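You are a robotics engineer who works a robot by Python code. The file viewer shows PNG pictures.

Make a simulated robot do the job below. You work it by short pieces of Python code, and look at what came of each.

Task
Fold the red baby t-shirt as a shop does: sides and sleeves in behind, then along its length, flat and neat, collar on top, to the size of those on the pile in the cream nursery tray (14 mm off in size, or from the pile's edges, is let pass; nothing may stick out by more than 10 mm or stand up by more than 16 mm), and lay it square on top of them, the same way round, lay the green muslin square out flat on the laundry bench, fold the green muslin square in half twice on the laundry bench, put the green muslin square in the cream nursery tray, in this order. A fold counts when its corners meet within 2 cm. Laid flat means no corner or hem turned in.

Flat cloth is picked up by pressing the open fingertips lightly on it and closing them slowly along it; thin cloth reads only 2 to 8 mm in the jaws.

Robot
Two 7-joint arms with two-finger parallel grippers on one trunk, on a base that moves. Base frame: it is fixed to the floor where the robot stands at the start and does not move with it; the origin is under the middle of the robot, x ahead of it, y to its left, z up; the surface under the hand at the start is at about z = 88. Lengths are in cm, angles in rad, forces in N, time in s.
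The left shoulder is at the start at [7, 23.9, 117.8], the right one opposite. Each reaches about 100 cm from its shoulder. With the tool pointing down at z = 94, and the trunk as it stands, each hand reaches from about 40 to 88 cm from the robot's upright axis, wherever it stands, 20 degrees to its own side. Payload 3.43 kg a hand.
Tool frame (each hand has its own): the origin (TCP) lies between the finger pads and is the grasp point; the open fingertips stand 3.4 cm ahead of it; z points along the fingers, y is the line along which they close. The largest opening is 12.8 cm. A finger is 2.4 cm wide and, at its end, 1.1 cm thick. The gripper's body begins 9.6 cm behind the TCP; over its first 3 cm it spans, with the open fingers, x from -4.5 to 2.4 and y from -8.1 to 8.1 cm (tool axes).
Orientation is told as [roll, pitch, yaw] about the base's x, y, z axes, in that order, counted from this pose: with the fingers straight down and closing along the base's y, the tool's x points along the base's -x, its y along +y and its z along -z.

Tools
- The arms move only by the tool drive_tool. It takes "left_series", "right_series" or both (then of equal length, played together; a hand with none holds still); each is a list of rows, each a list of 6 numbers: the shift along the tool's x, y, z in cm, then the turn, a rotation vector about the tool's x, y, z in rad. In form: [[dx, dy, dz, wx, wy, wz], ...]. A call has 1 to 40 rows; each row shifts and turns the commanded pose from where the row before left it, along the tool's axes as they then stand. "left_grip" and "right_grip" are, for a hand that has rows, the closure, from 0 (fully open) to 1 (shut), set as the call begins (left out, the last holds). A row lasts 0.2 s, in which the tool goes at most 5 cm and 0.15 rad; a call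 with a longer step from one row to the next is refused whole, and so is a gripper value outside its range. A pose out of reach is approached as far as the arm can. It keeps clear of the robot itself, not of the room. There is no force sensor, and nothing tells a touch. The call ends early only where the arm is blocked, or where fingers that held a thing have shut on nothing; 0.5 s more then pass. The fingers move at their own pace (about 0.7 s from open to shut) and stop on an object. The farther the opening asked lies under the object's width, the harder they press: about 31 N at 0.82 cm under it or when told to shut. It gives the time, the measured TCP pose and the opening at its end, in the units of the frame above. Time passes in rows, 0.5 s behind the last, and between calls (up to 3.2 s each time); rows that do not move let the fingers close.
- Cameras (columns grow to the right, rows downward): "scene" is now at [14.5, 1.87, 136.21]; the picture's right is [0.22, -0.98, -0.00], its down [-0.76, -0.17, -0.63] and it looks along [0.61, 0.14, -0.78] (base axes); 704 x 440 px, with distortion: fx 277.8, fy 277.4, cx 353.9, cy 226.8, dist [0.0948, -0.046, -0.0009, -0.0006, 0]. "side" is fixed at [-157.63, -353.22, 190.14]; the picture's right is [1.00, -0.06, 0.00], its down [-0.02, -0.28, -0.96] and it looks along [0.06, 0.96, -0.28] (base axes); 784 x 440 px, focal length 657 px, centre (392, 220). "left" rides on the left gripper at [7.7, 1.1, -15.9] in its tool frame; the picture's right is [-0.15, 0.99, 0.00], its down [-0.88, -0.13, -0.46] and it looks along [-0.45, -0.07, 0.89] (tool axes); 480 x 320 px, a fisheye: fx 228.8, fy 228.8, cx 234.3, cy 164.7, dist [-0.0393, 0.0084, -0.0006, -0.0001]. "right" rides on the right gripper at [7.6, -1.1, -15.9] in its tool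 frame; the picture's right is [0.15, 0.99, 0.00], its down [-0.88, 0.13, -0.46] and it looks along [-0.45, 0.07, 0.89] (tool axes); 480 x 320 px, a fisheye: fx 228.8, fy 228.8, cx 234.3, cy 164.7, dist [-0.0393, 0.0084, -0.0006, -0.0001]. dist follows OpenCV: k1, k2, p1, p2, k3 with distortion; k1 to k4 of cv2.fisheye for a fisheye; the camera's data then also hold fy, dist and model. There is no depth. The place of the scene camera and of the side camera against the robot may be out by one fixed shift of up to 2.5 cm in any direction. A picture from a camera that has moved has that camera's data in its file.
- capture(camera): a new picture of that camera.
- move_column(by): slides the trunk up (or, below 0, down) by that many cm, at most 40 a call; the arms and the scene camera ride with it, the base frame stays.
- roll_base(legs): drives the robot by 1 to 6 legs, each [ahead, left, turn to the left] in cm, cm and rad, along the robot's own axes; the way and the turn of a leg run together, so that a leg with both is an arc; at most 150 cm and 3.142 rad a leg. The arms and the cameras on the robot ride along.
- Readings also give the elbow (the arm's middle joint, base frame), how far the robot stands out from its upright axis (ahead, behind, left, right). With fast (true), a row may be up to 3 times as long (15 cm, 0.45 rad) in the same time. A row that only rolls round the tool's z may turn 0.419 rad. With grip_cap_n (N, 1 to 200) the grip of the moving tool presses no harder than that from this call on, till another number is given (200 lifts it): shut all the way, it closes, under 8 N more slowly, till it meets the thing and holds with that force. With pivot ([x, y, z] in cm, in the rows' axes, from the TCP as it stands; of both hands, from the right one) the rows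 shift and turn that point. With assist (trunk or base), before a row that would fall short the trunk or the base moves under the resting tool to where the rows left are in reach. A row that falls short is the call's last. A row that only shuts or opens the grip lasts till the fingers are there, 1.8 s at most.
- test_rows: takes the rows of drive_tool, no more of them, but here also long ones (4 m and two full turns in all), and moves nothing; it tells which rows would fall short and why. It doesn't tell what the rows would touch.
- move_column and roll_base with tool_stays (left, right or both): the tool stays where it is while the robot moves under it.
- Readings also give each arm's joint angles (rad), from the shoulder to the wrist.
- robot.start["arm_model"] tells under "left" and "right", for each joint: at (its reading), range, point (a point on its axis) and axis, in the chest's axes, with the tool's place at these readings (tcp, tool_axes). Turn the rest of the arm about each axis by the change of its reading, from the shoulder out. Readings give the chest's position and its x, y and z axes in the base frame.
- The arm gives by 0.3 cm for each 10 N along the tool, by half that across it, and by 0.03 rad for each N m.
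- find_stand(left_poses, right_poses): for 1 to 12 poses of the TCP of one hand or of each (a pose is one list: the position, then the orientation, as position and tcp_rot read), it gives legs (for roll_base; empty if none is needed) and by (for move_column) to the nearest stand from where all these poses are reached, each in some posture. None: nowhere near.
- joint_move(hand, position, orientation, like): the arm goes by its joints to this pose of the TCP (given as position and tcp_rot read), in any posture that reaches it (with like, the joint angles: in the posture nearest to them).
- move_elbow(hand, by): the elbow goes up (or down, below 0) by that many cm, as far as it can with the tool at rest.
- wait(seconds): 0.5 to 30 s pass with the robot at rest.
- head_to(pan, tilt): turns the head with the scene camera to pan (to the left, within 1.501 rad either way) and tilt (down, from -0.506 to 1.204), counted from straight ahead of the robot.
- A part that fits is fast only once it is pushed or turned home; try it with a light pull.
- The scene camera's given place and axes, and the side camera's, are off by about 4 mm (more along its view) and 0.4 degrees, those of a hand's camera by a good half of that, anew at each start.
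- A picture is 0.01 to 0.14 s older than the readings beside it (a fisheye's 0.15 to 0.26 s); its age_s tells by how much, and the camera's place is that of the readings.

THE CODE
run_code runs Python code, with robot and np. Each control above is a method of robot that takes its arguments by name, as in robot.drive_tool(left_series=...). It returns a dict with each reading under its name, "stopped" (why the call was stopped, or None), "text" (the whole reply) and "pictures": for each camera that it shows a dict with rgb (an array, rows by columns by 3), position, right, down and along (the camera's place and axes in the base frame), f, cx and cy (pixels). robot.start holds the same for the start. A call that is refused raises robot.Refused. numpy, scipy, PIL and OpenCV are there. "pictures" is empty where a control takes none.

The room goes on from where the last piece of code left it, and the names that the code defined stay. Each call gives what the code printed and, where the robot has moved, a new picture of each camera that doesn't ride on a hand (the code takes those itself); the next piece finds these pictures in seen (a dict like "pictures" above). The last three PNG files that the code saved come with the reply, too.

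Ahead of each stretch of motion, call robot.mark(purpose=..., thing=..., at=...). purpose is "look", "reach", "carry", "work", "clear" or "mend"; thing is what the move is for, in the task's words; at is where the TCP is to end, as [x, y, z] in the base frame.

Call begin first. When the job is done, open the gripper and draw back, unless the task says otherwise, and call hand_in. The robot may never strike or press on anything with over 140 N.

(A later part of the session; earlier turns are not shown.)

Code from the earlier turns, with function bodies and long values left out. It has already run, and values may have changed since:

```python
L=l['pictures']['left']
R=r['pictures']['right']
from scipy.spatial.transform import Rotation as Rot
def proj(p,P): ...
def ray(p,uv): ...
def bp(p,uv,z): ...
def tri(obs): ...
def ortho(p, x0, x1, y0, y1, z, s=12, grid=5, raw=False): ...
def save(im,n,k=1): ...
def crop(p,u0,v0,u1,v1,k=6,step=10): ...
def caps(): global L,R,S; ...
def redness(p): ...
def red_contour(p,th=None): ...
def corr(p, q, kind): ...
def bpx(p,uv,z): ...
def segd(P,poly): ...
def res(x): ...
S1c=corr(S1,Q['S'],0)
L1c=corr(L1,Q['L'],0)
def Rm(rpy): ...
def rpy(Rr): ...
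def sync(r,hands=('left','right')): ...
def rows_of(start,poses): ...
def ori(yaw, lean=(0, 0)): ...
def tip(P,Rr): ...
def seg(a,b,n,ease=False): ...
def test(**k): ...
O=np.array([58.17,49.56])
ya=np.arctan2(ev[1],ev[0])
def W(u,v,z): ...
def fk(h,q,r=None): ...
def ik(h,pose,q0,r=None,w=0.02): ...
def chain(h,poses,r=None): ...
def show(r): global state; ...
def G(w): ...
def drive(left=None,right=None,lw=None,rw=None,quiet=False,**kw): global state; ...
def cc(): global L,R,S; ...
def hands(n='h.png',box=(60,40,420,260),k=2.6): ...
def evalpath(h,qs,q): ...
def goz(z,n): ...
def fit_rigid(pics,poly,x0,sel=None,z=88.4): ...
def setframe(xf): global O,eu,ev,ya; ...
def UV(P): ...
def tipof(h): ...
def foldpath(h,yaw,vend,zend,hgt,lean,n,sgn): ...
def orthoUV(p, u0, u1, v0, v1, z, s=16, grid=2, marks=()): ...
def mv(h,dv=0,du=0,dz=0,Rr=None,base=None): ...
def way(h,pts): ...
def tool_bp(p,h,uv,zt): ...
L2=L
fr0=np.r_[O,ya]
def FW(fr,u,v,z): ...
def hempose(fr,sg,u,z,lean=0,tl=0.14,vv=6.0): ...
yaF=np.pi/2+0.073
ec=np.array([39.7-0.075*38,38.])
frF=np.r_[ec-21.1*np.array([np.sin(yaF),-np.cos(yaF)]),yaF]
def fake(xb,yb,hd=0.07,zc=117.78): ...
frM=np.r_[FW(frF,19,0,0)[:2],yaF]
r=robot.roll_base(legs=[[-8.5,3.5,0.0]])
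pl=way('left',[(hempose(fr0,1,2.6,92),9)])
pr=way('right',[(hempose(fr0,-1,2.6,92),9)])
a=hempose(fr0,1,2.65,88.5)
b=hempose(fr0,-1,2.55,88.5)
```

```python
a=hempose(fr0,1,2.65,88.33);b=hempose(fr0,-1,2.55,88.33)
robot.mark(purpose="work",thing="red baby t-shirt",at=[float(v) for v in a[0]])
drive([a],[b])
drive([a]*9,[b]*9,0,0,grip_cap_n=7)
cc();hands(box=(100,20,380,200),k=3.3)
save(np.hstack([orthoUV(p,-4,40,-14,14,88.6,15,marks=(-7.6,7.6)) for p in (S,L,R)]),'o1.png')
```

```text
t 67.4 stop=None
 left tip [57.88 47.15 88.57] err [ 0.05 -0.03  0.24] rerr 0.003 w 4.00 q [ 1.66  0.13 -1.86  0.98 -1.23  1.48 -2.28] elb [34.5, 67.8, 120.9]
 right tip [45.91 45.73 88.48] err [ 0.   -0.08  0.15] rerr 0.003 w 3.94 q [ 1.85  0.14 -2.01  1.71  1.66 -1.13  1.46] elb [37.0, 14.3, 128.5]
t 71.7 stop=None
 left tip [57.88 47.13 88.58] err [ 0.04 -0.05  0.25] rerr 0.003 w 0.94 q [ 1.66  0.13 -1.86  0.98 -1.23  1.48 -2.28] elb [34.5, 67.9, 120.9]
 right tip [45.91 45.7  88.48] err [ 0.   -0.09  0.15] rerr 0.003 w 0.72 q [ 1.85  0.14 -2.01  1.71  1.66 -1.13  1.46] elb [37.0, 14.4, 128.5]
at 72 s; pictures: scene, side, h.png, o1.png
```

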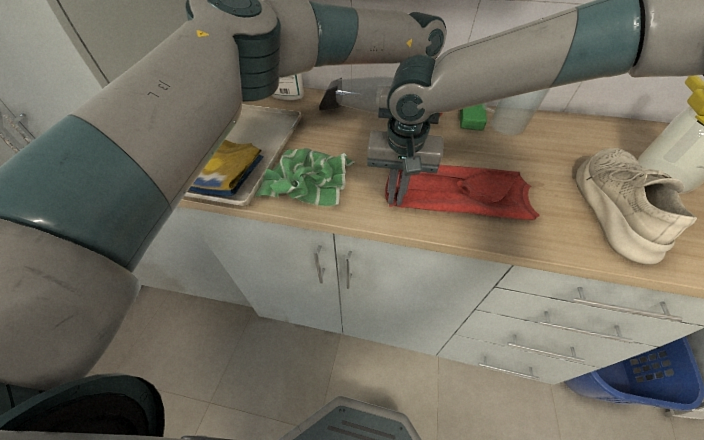

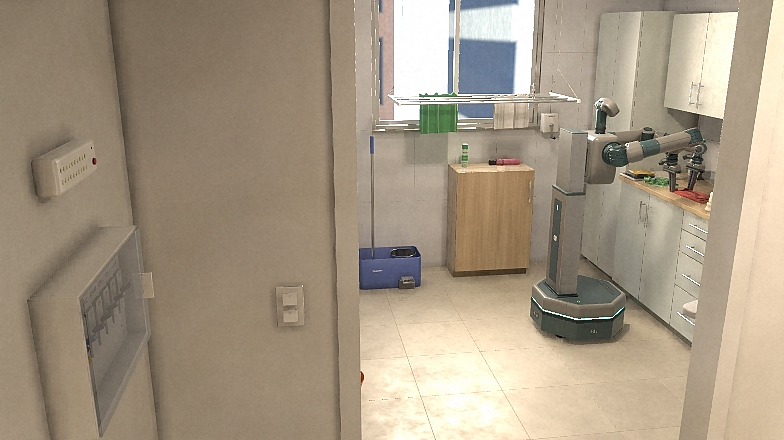

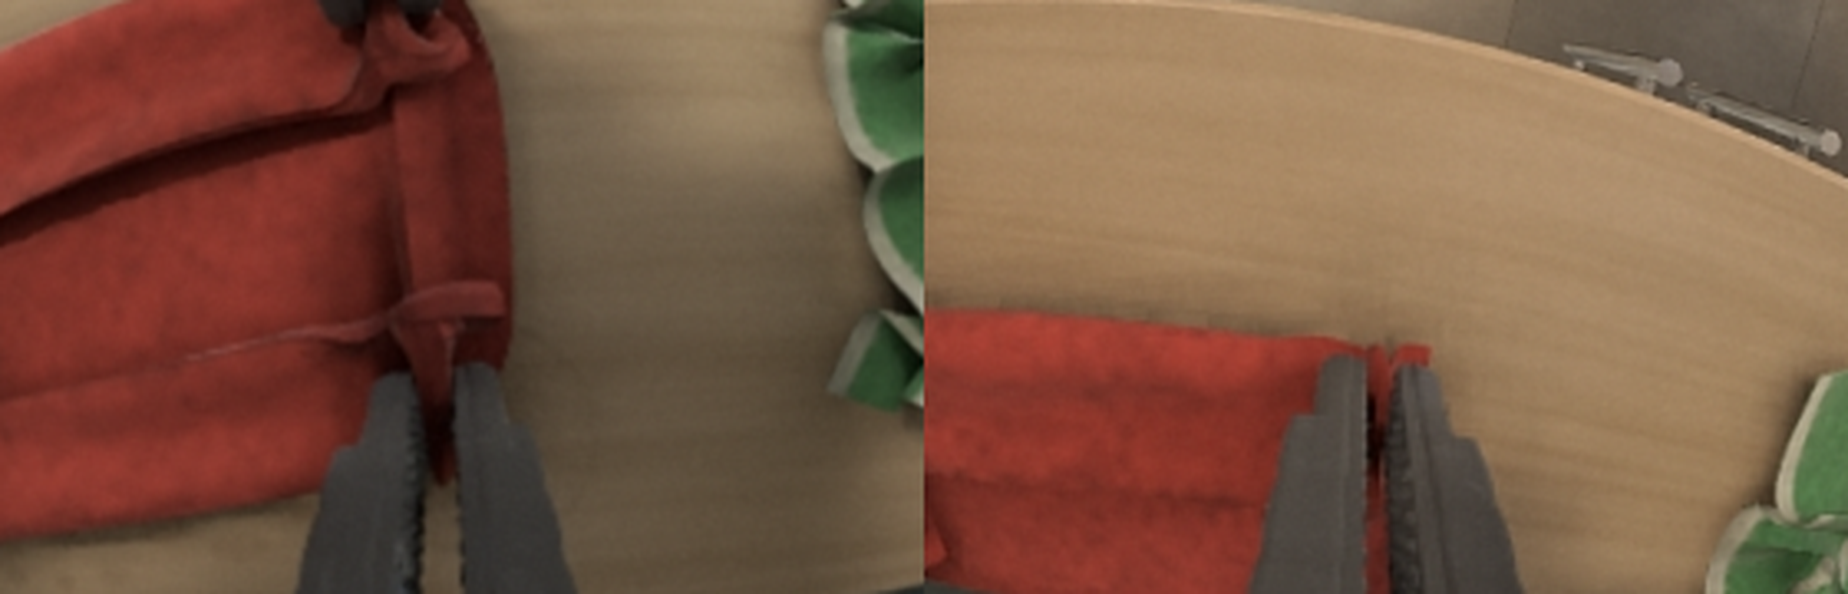

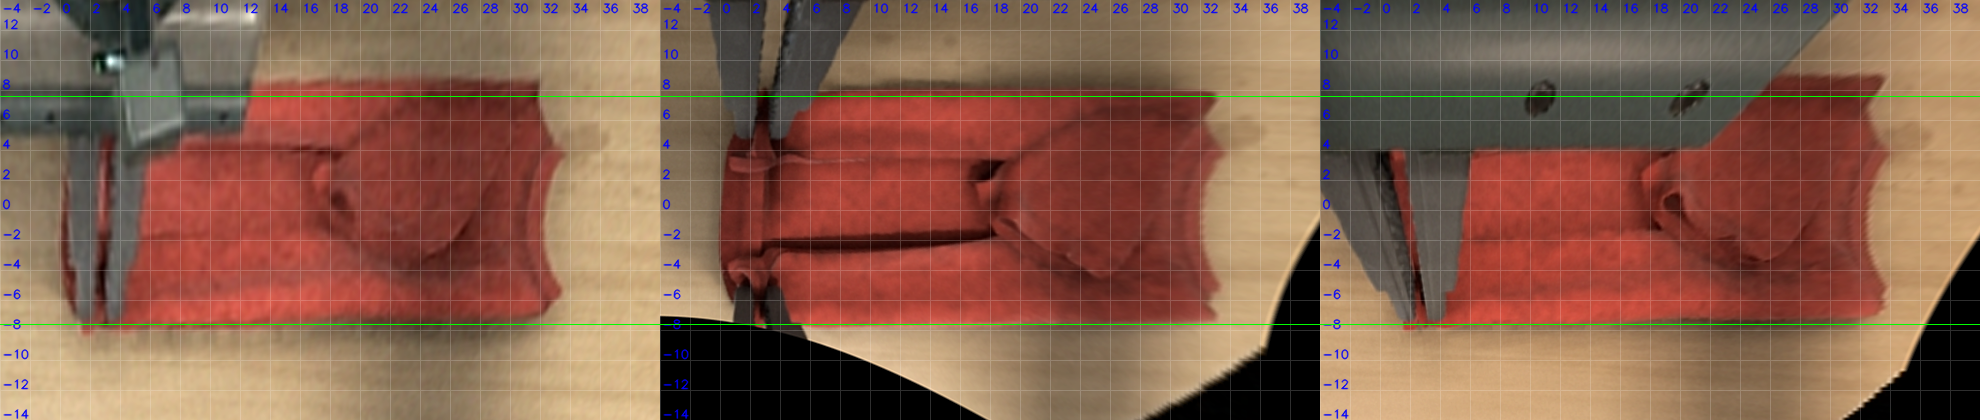

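```python
def frame_at(ref,ang,u): return np.r_[np.array(ref)-u*np.array([np.sin(ang),-np.cos(ang)]),ang]
fr1=np.r_[FW(fr0,-1.5,0,0)[:2],fr0[2]]
ref0=FW(fr1,24,0,0)[:2]
ec=np.array([39.7-0.075*42,42.]);frF=frame_at(ec,yaF,21.1)
ref1=FW(frF,24+15.5,0,0)[:2]
pl=[];pr=[]
for z in (88.7,89.2):
    pl.append(hempose(fr1,1,4.15,z));pr.append(hempose(fr1,-1,4.05,z))
n=20
for i in range(1,n+1):
    t=i/n;t=0.5*t+0.5*t*t*(3-2*t)
    fr=frame_at(ref0+(ref1-ref0)*t,fr1[2]+(yaF-fr1[2])*t,24)
    pl.append(hempose(fr,1,4.1,89.2+0.6*t));pr.append(hempose(fr,-1,4.1,89.2+0.6*t))
for i in range(1,11):
    t=i/10;u=19.6+(9.3-19.6)*np.sin(t*np.pi/2);z=89.8+(97.5-89.8)*t**1.5
    pl.append(hempose(frF,1,u,z));pr.append(hempose(frF,-1,u,z))
t=test(left=pl,right=pr)
if 'every row' in t['text']:
    robot.mark(purpose="work",thing="red baby t-shirt",at=[float(v) for v in pl[-1][0]])
    drive(pl,pr,0,0,grip_cap_n=14)
    cc();hands(box=(0,0,480,240),k=2)
    setframe(frF)
    save(np.hstack([orthoUV(p,4,44,-14,14,88.4,15,marks=(-7.6,7.6)) for p in (S,L,R)]),'o1.png')
```

```text
every row is in reach
t 78.7 stop=None
 left tip [24.37 47.04 97.5 ] err [ 0.03 -0.08  0.  ] rerr 0.003 w 0.61 q [ 2.09  0.49 -1.92  2.42 -1.35  1.05  0.24] elb [25.3, 82.4, 136.3]
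 right tip [25.24 35.06 97.53] err [ 0.04 -0.11  0.02] rerr 0.007 w 0.49 q [ 2.05  0.49 -1.88  2.4   1.78 -1.08  0.25] elb [31.7, -0.2, 135.2]
at 79 s; pictures: scene, side, h.png, o1.png
```

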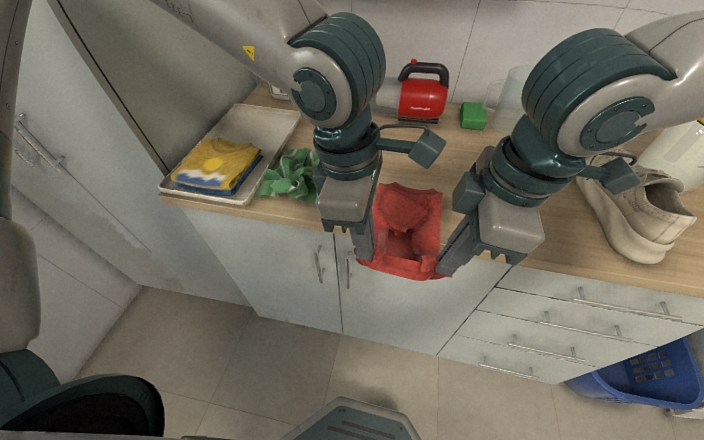

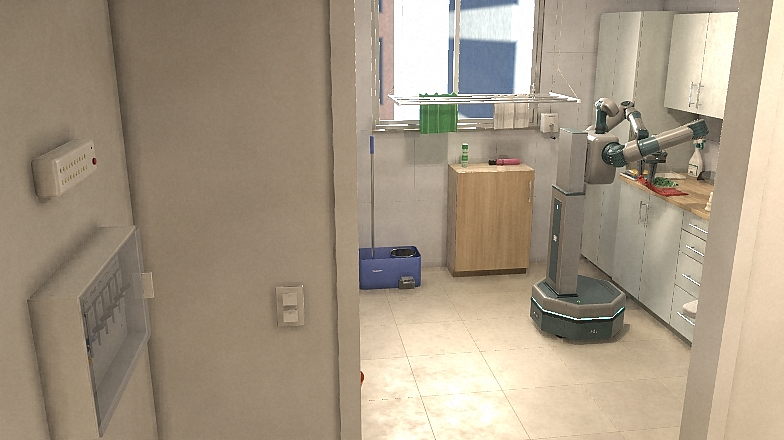

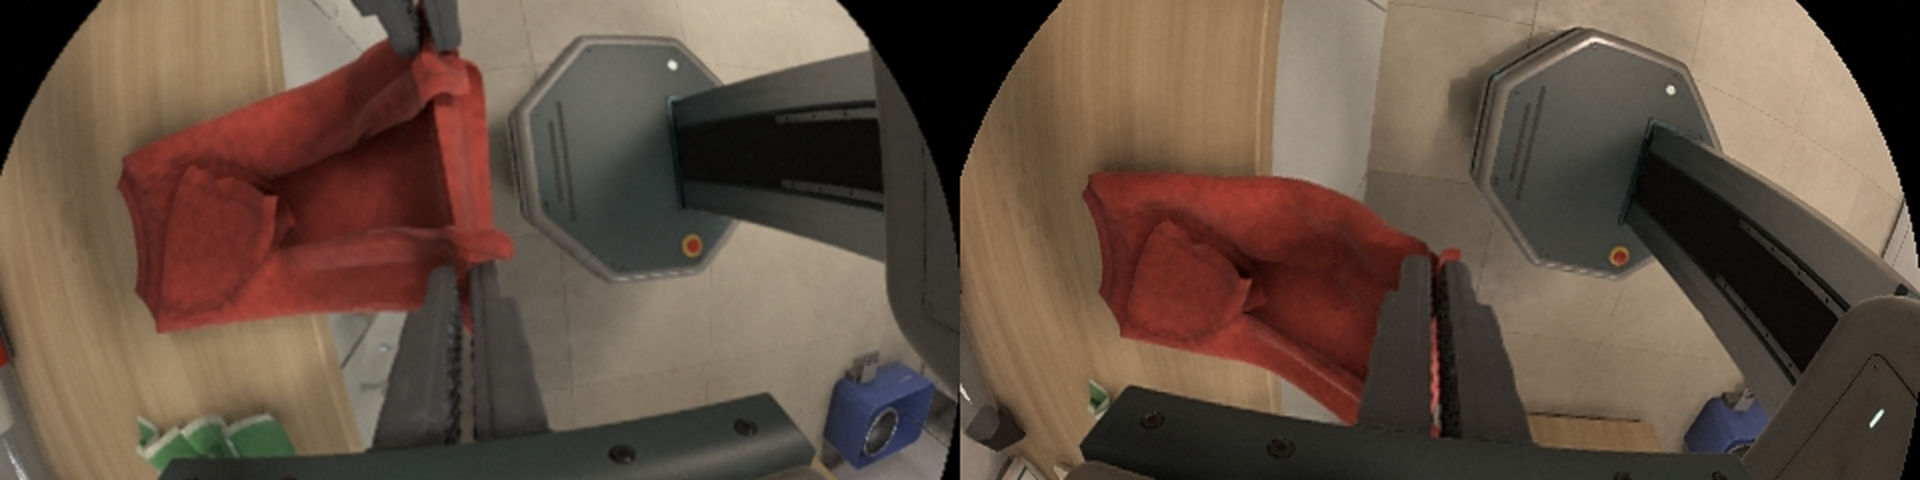

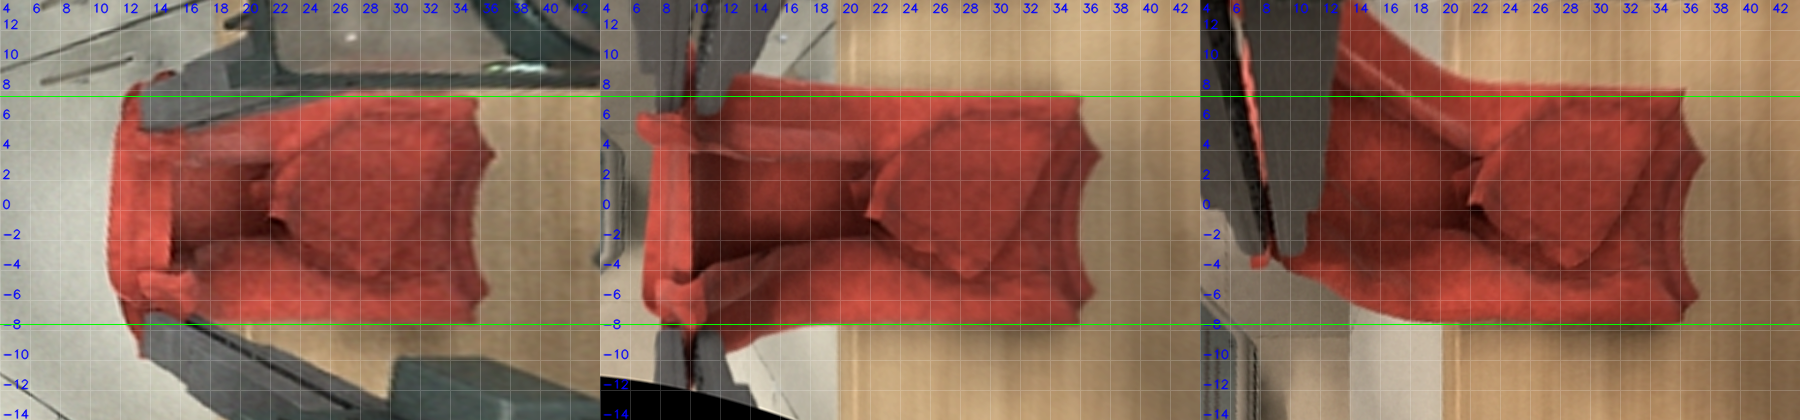

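```python
from scipy.interpolate import CubicSpline
def hempath(keys,n,fr=None):
    fr=frF if fr is None else fr
    K=np.array(keys,float);s=np.r_[0,np.cumsum(np.linalg.norm(np.diff(K[:,:2],axis=0),axis=1))]
    cs=CubicSpline(s,K,bc_type='natural');P=cs(np.linspace(0,s[-1],n+1)[1:])
    return [hempose(fr,1,*p) for p in P],[hempose(fr,-1,*p) for p in P]
pl,pr=hempath([(9.3,97.5,0),(7.9,99.6,0.13),(9.0,101.0,0.17),(13,101.5,0.22),(17.5,101,0.3)],14)
t=test(left=pl,right=pr)
if 'every row' in t['text']:
    drive(pl,pr)
    cc();hands(box=(0,0,480,240),k=2)
    save(np.hstack([orthoUV(p,4,44,-14,14,88.4,15,marks=(-7.6,7.6)) for p in (S,L,R)]),'o1.png')
```

```text
every row is in reach
t 82.2 stop=None
 left tip [ 32.52  47.61 101.03] err [ 0.   -0.12  0.03] rerr 0.003 w 0.60 q [ 1.97  0.5  -1.86  1.93 -0.94  1.31 -0.28] elb [27.0, 82.8, 132.4]
 right tip [ 33.36  35.67 100.99] err [-0.03 -0.08 -0.02] rerr 0.003 w 0.49 q [ 1.93  0.49 -1.8   1.92  2.18 -1.35 -0.25] elb [33.4, -0.2, 131.1]
at 82 s; pictures: scene, side, h.png, o1.png
```

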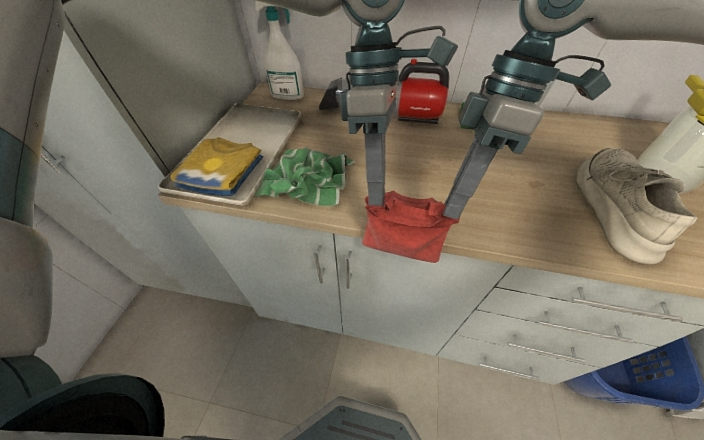

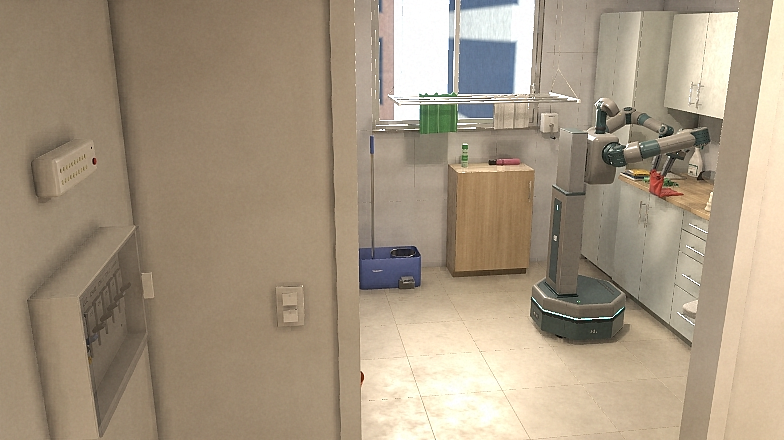

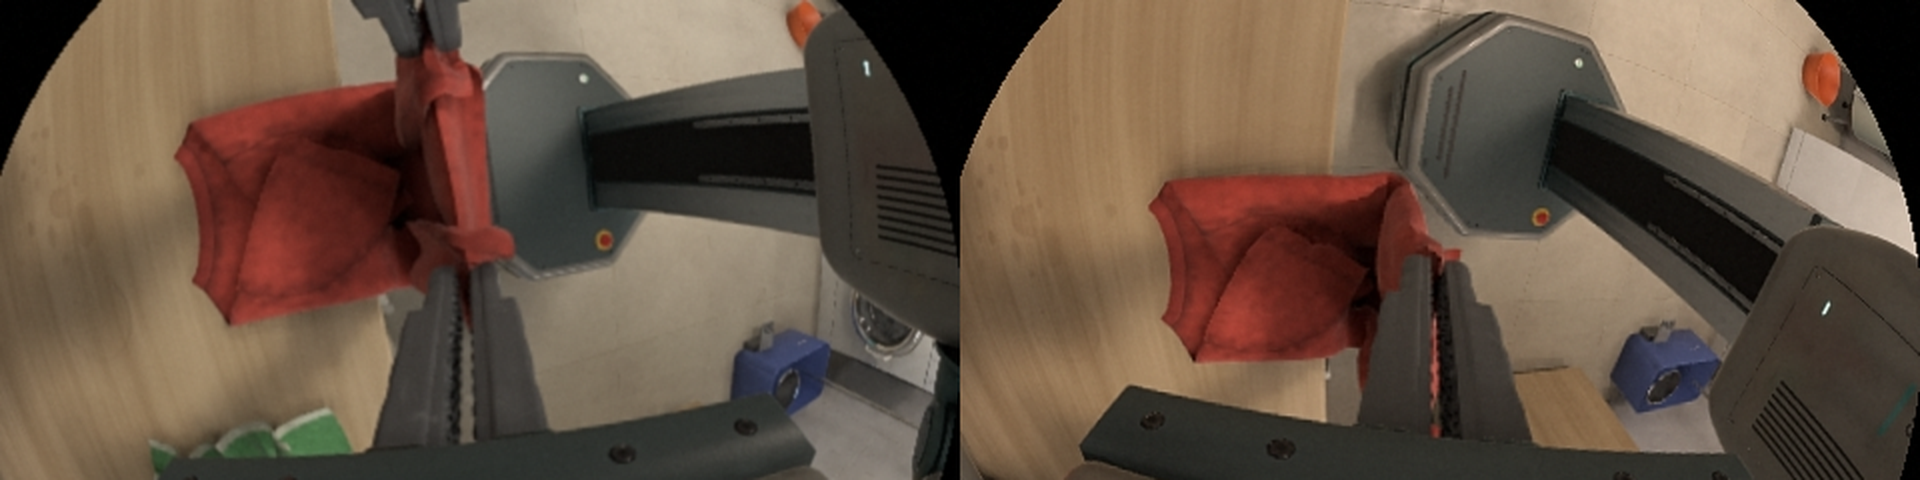

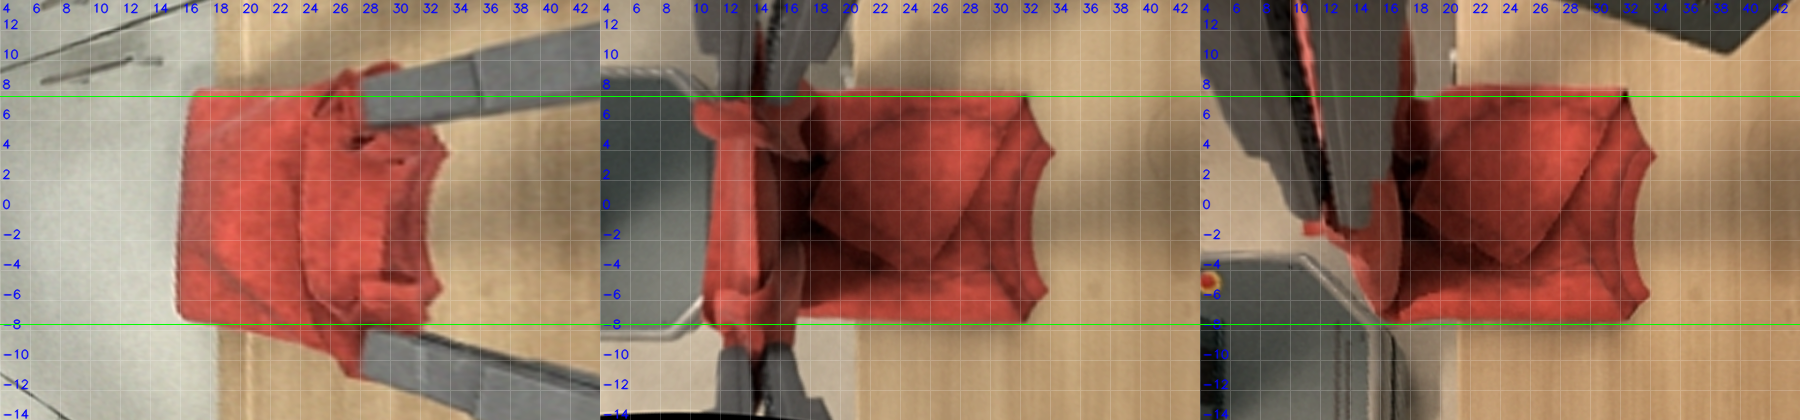

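```python
frG=np.r_[FW(frF,0,0.2,0)[:2],frF[2]]
pl,pr=hempath([(17.5,101,0.3),(22,99.0,0.45),(25.8,95.4,0.6),(28.1,91.2,0.68)],14,frG)
t=test(left=pl,right=pr)
if 'every row' in t['text']:
    robot.mark(purpose="work",thing="red baby t-shirt",at=[float(v) for v in pl[-1][0]])
    drive(pl,pr)
    cc();hands(box=(0,0,480,240),k=2)
    save(np.vstack([np.hstack([orthoUV(p,8,40,-14,14,z,20,marks=(-7.6,7.6)) for p in (S,L,R)]) for z in (88.4,89.5)]),'o1.png')
```

```text
every row is in reach
t 85.6 stop=None
 left tip [43.1  48.67 91.24] err [ 0.01 -0.03  0.04] rerr 0.005 w 0.57 q [ 1.65  0.28 -1.9   1.16 -0.78  1.68 -0.72] elb [33.3, 74.2, 120.2]
 right tip [43.89 36.66 91.18] err [-0.07 -0.09 -0.02] rerr 0.005 w 0.48 q [ 1.62  0.26 -1.85  1.14  2.33 -1.69 -0.7 ] elb [38.0, 9.5, 119.2]
at 86 s; pictures: scene, side, h.png, o1.png
```

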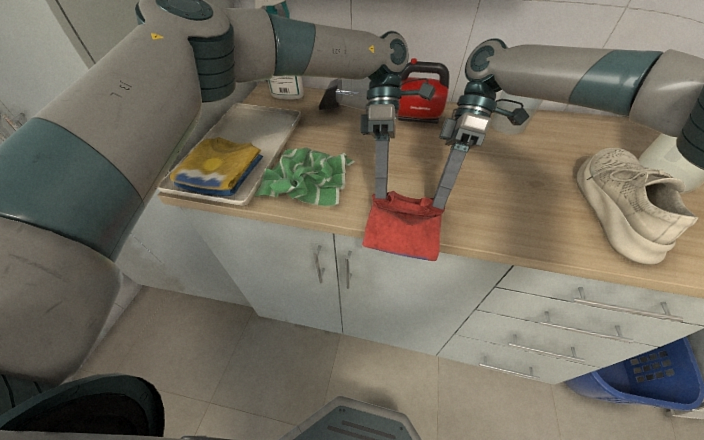

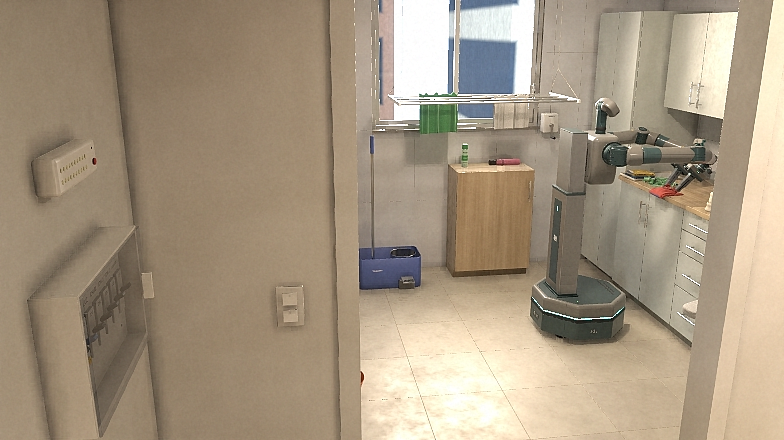

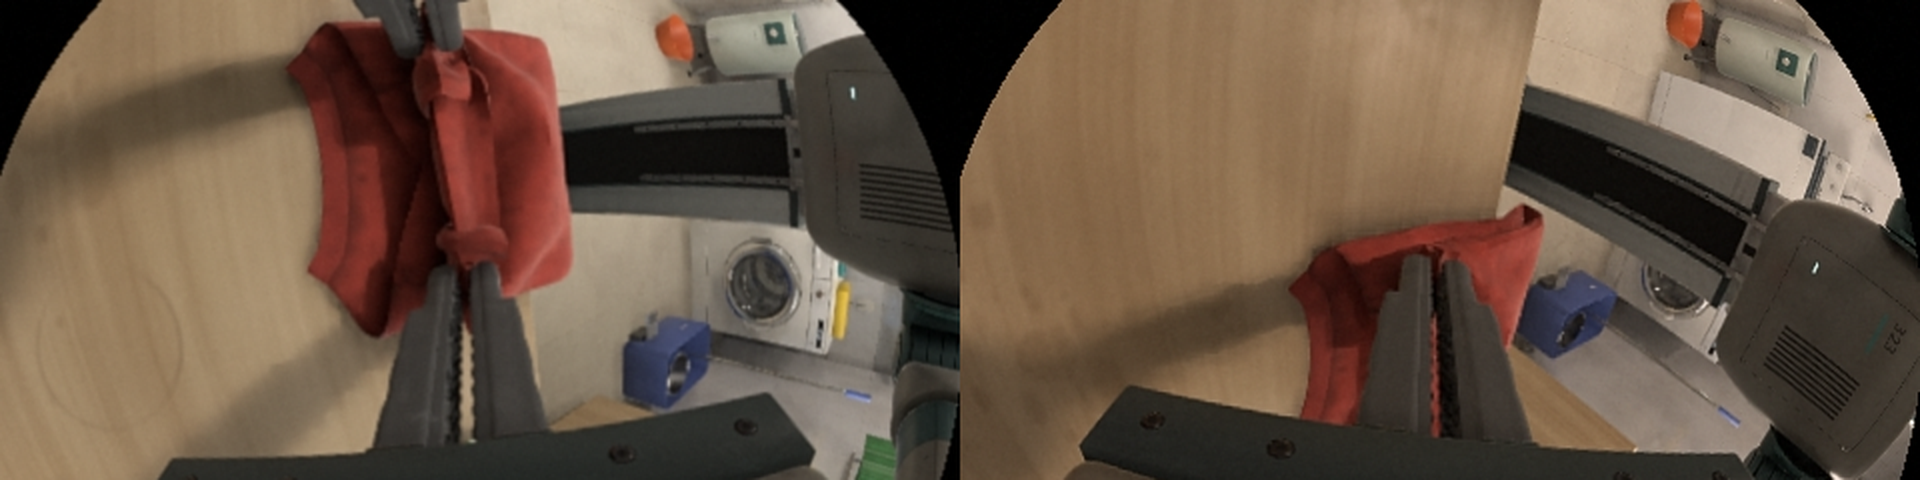

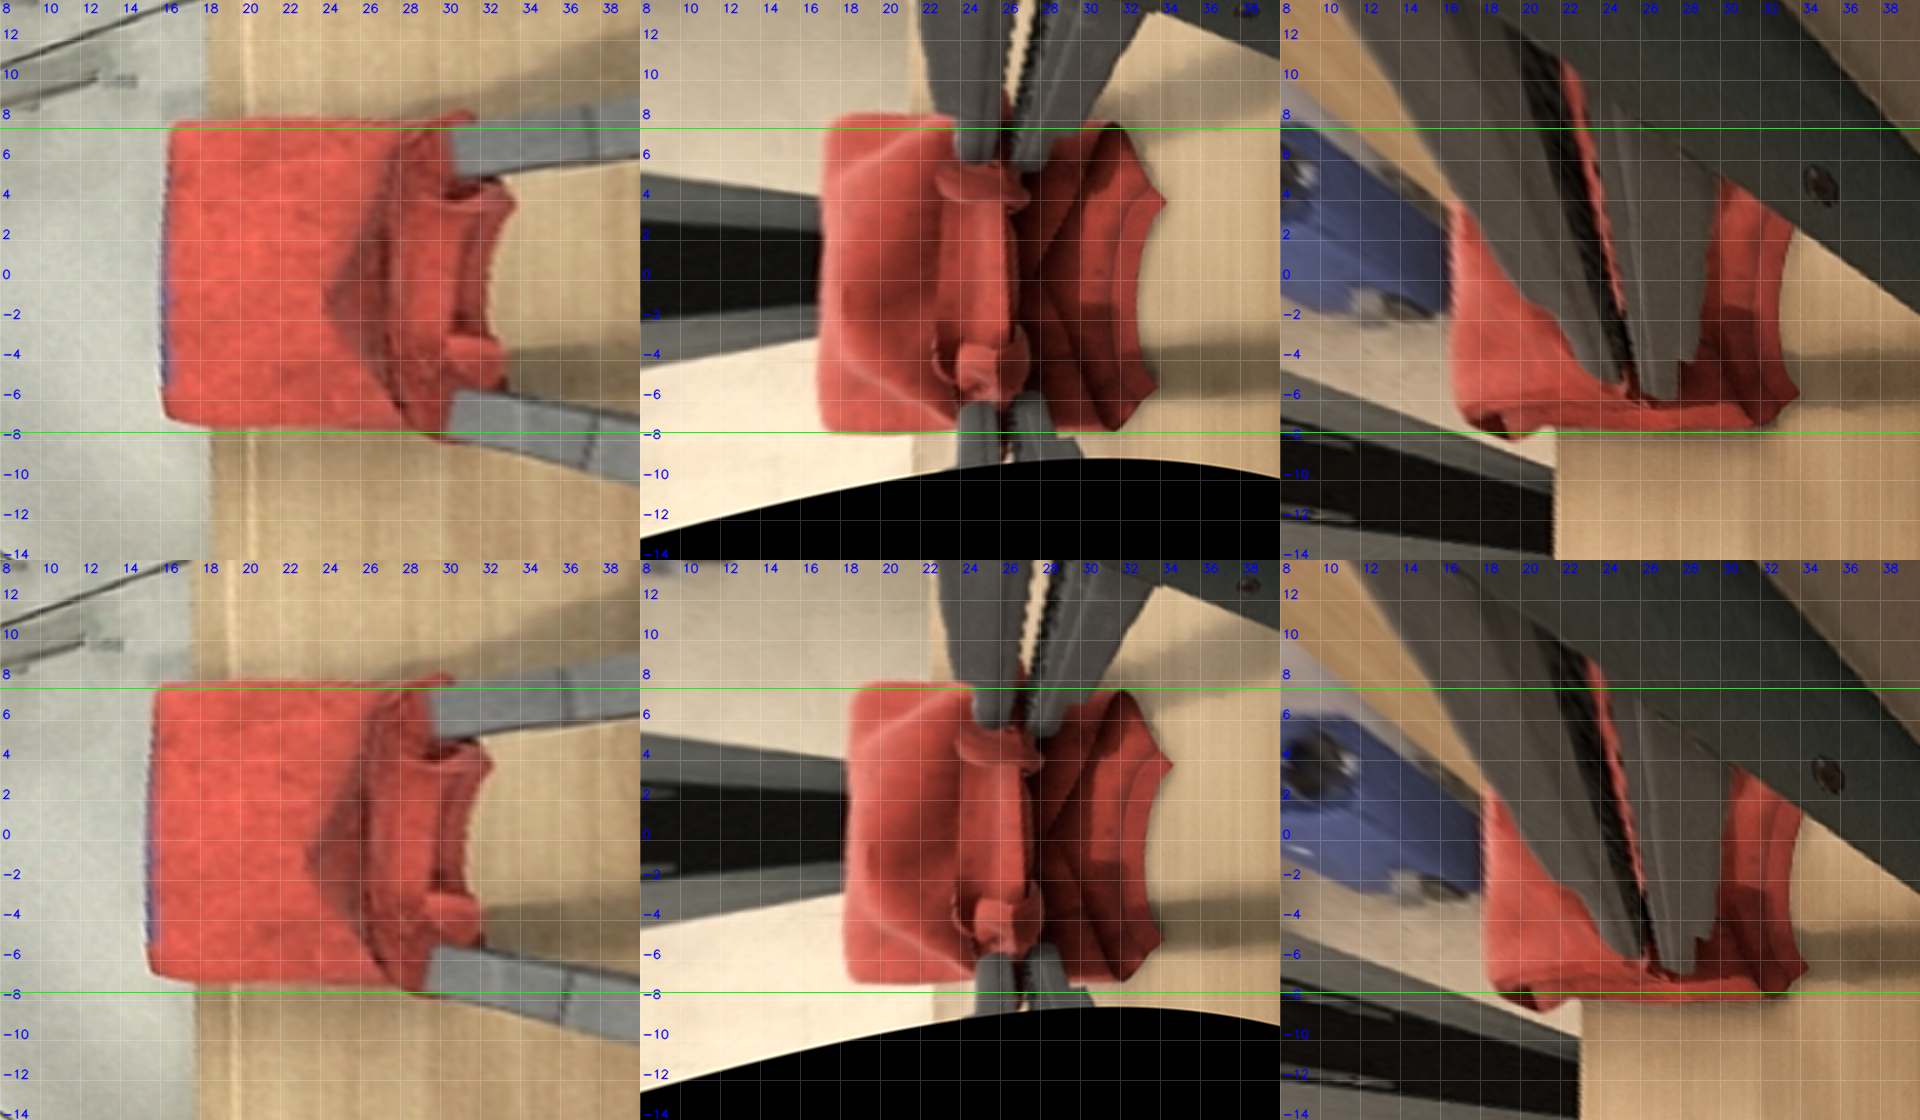

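```python
robot.mark(purpose="clear",thing="red baby t-shirt",at=[float(v) for v in hempose(frG,1,34,91,0.2)[0]])
drive(way('left',[(hempose(frG,1,28.5,91.7,0.68),3)]),way('right',[(hempose(frG,-1,28.5,91.7,0.68),3)]),2.8,2.8)
cc();hands(box=(100,0,340,200),k=4)
save(crop(S,340,165,470,275,7),'a.png')
```

```text
t 86.8 stop=None
 left tip [43.54 48.67 91.74] err [ 0.06 -0.06  0.04] rerr 0.005 w 2.77 q [ 1.66  0.27 -1.9   1.14 -0.78  1.69 -0.72] elb [33.4, 73.8, 120.3]
 right tip [44.37 36.72 91.72] err [ 0.01 -0.06  0.02] rerr 0.005 w 2.77 q [ 1.63  0.26 -1.85  1.12  2.33 -1.71 -0.7 ] elb [38.0, 9.9, 119.4]
at 87 s; pictures: scene, side, h.png, a.png
```

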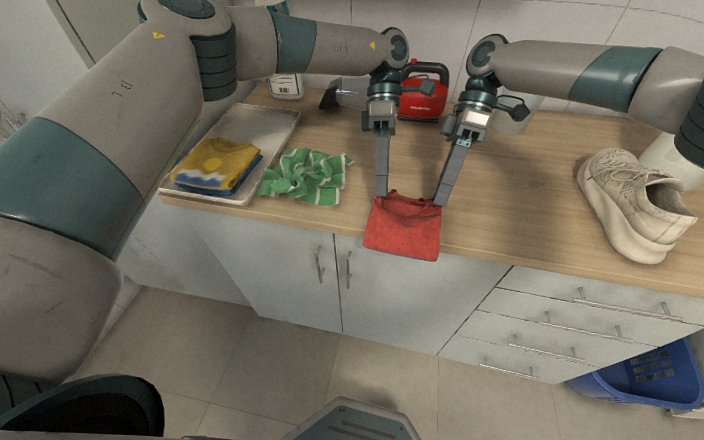

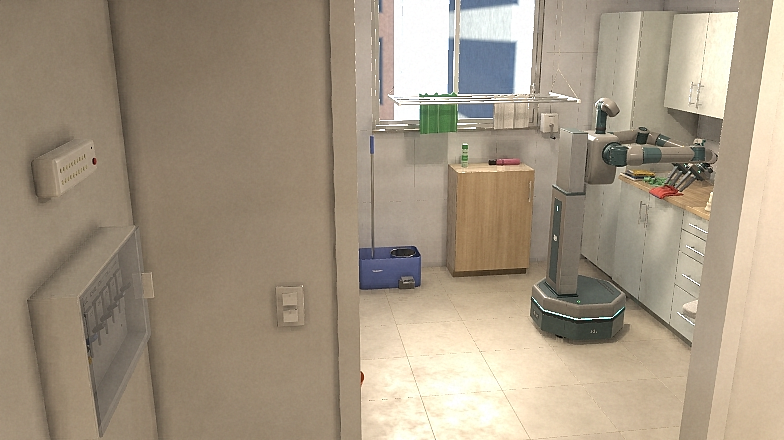

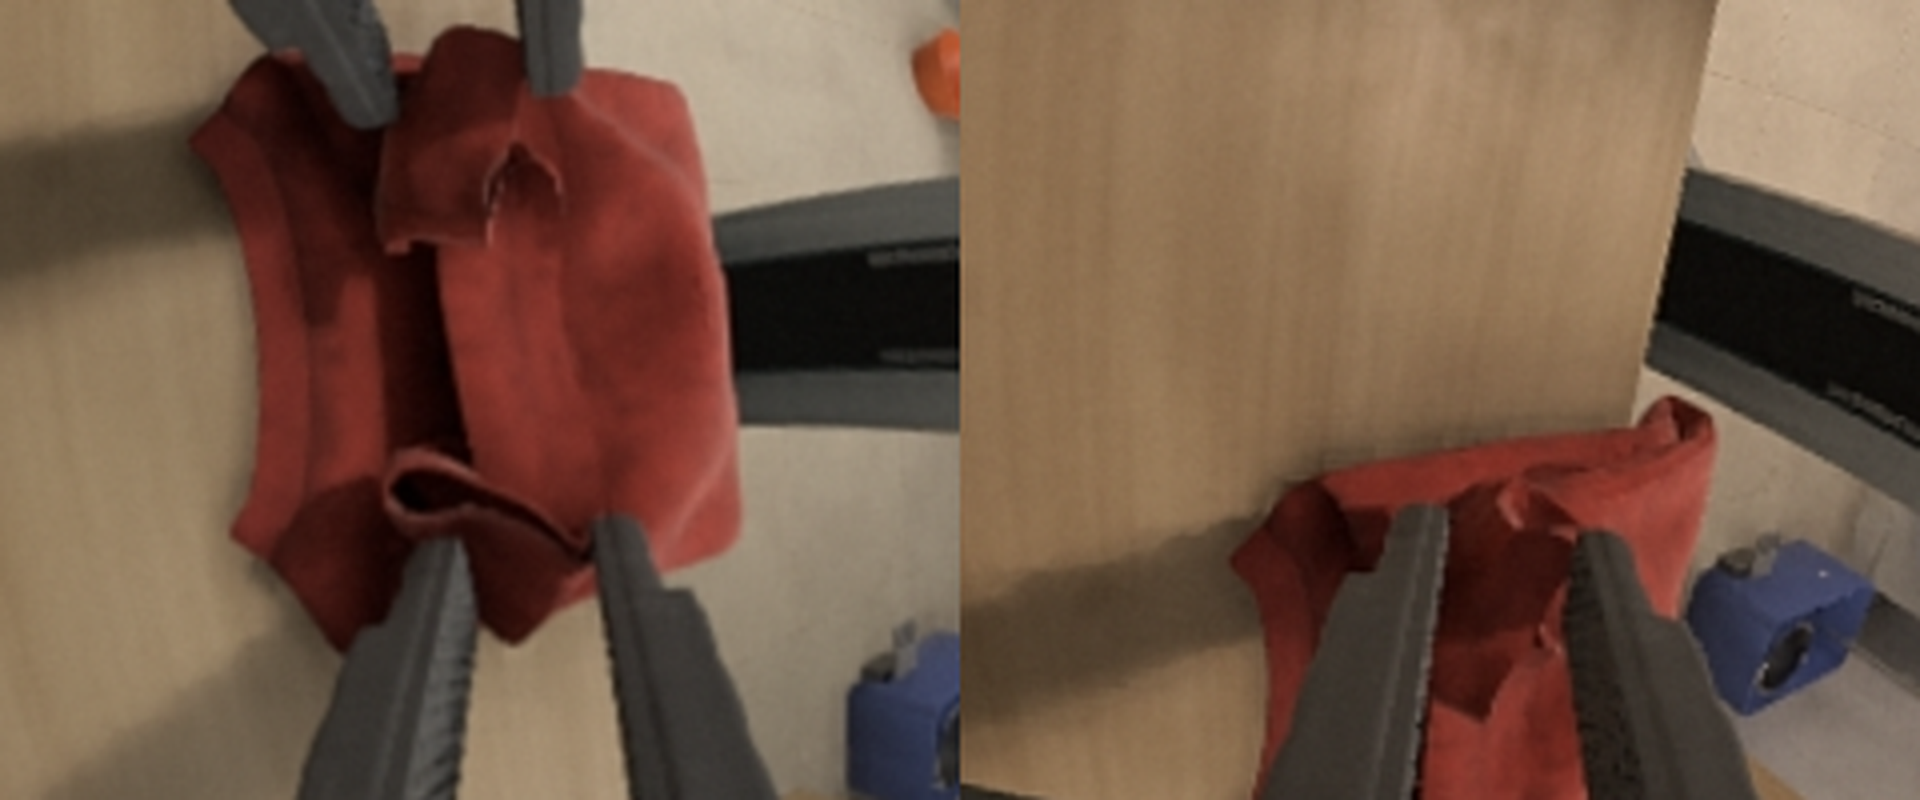

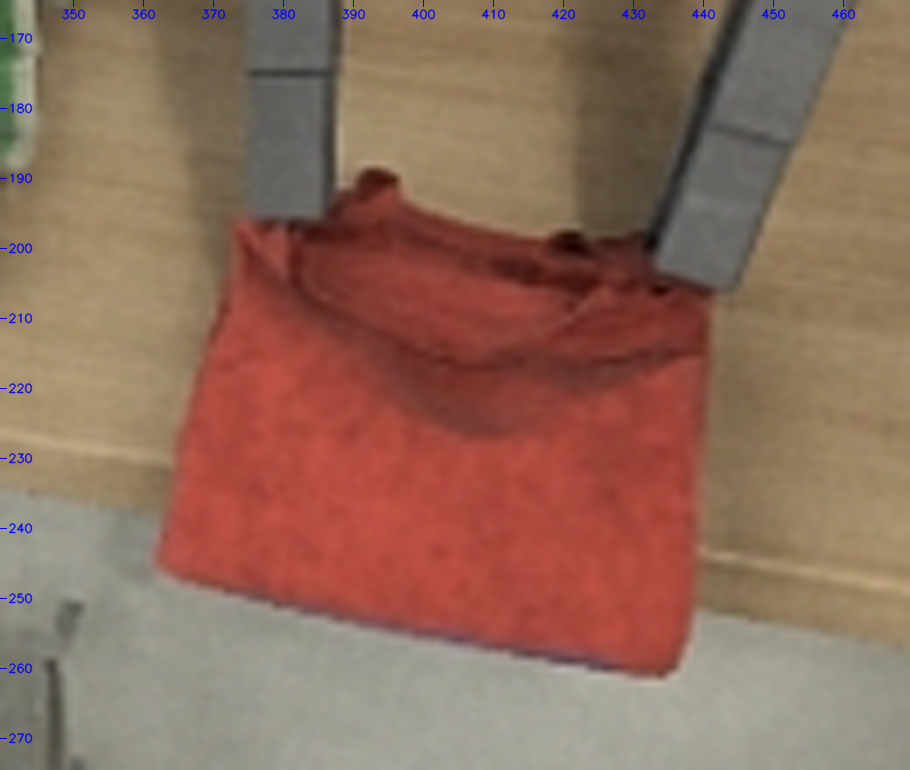

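```python
robot.mark(purpose="work",thing="red baby t-shirt",at=[float(v) for v in hempose(frG,1,35,90.5,0.2)[0]])
pl,pr=hempath([(28.5,91.7,0.68),(29.3,91.0,0.42),(31.5,90.55,0.25),(35.5,90.4,0.15),(37,93,0.1)],15,frG)
drive(pl,pr)
cc();hands(box=(160,0,420,220),k=3.6)
save(crop(S,340,165,470,275,7),'a.png')
save(np.hstack([orthoUV(p,8,40,-14,14,89.5,20,marks=(-7.6,7.6)) for p in (S,L,R)]),'o1.png')
```

```text
Traceback (most recent call last):
  File "code43", line 4, in <module>
    drive(pl,pr)
    ~~~~~^^^^^^^
  File "code11", line 18, in drive
    r=robot.drive_tool(**a,**kw)
Refused: row 1 steps farther than a row can; nothing moved
at 87 s; pictures: scene, side
```

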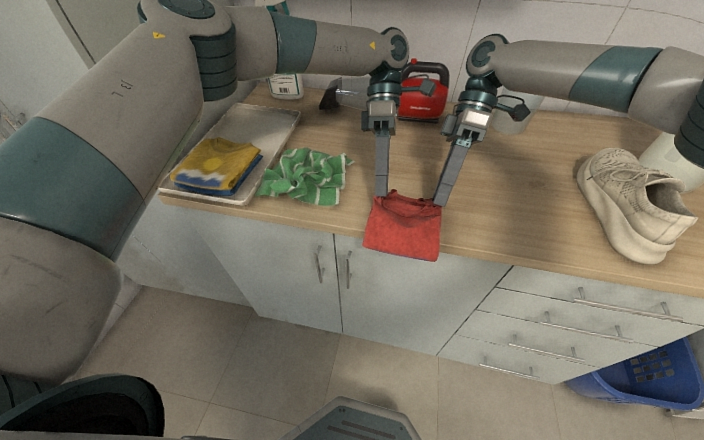

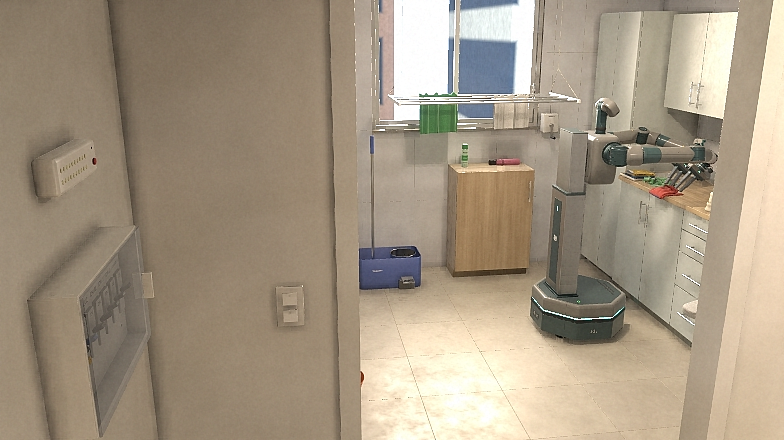

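```python
keys=[((29.3,91.0,0.42),3),((31.5,90.55,0.25),4),((35.5,90.4,0.15),6),((36.5,93,0.1),3)]
pl=way('left',[(hempose(frG,1,*k),n) for k,n in keys]);pr=way('right',[(hempose(frG,-1,*k),n) for k,n in keys])
drive(pl,pr)
cc();hands(box=(160,0,420,220),k=3.6)
save(crop(S,340,165,470,275,7),'a.png')
save(np.hstack([orthoUV(p,8,40,-14,14,89.5,20,marks=(-7.6,7.6)) for p in (S,L,R)]),'o1.png')
```

```text
t 91.0 stop=None
 left tip [51.46 49.28 93.05] err [ 0.   -0.03  0.05] rerr 0.002 w 2.77 q [ 1.82  0.37 -1.93  1.45 -1.14  1.28 -0.6 ] elb [31.1, 77.8, 126.8]
 right tip [52.35 37.28 93.01] err [ 0.03 -0.07  0.01] rerr 0.005 w 2.77 q [ 1.79  0.35 -1.88  1.43  1.98 -1.31 -0.59] elb [36.6, 5.7, 125.8]
at 91 s; pictures: scene, side, h.png, a.png, o1.png
```

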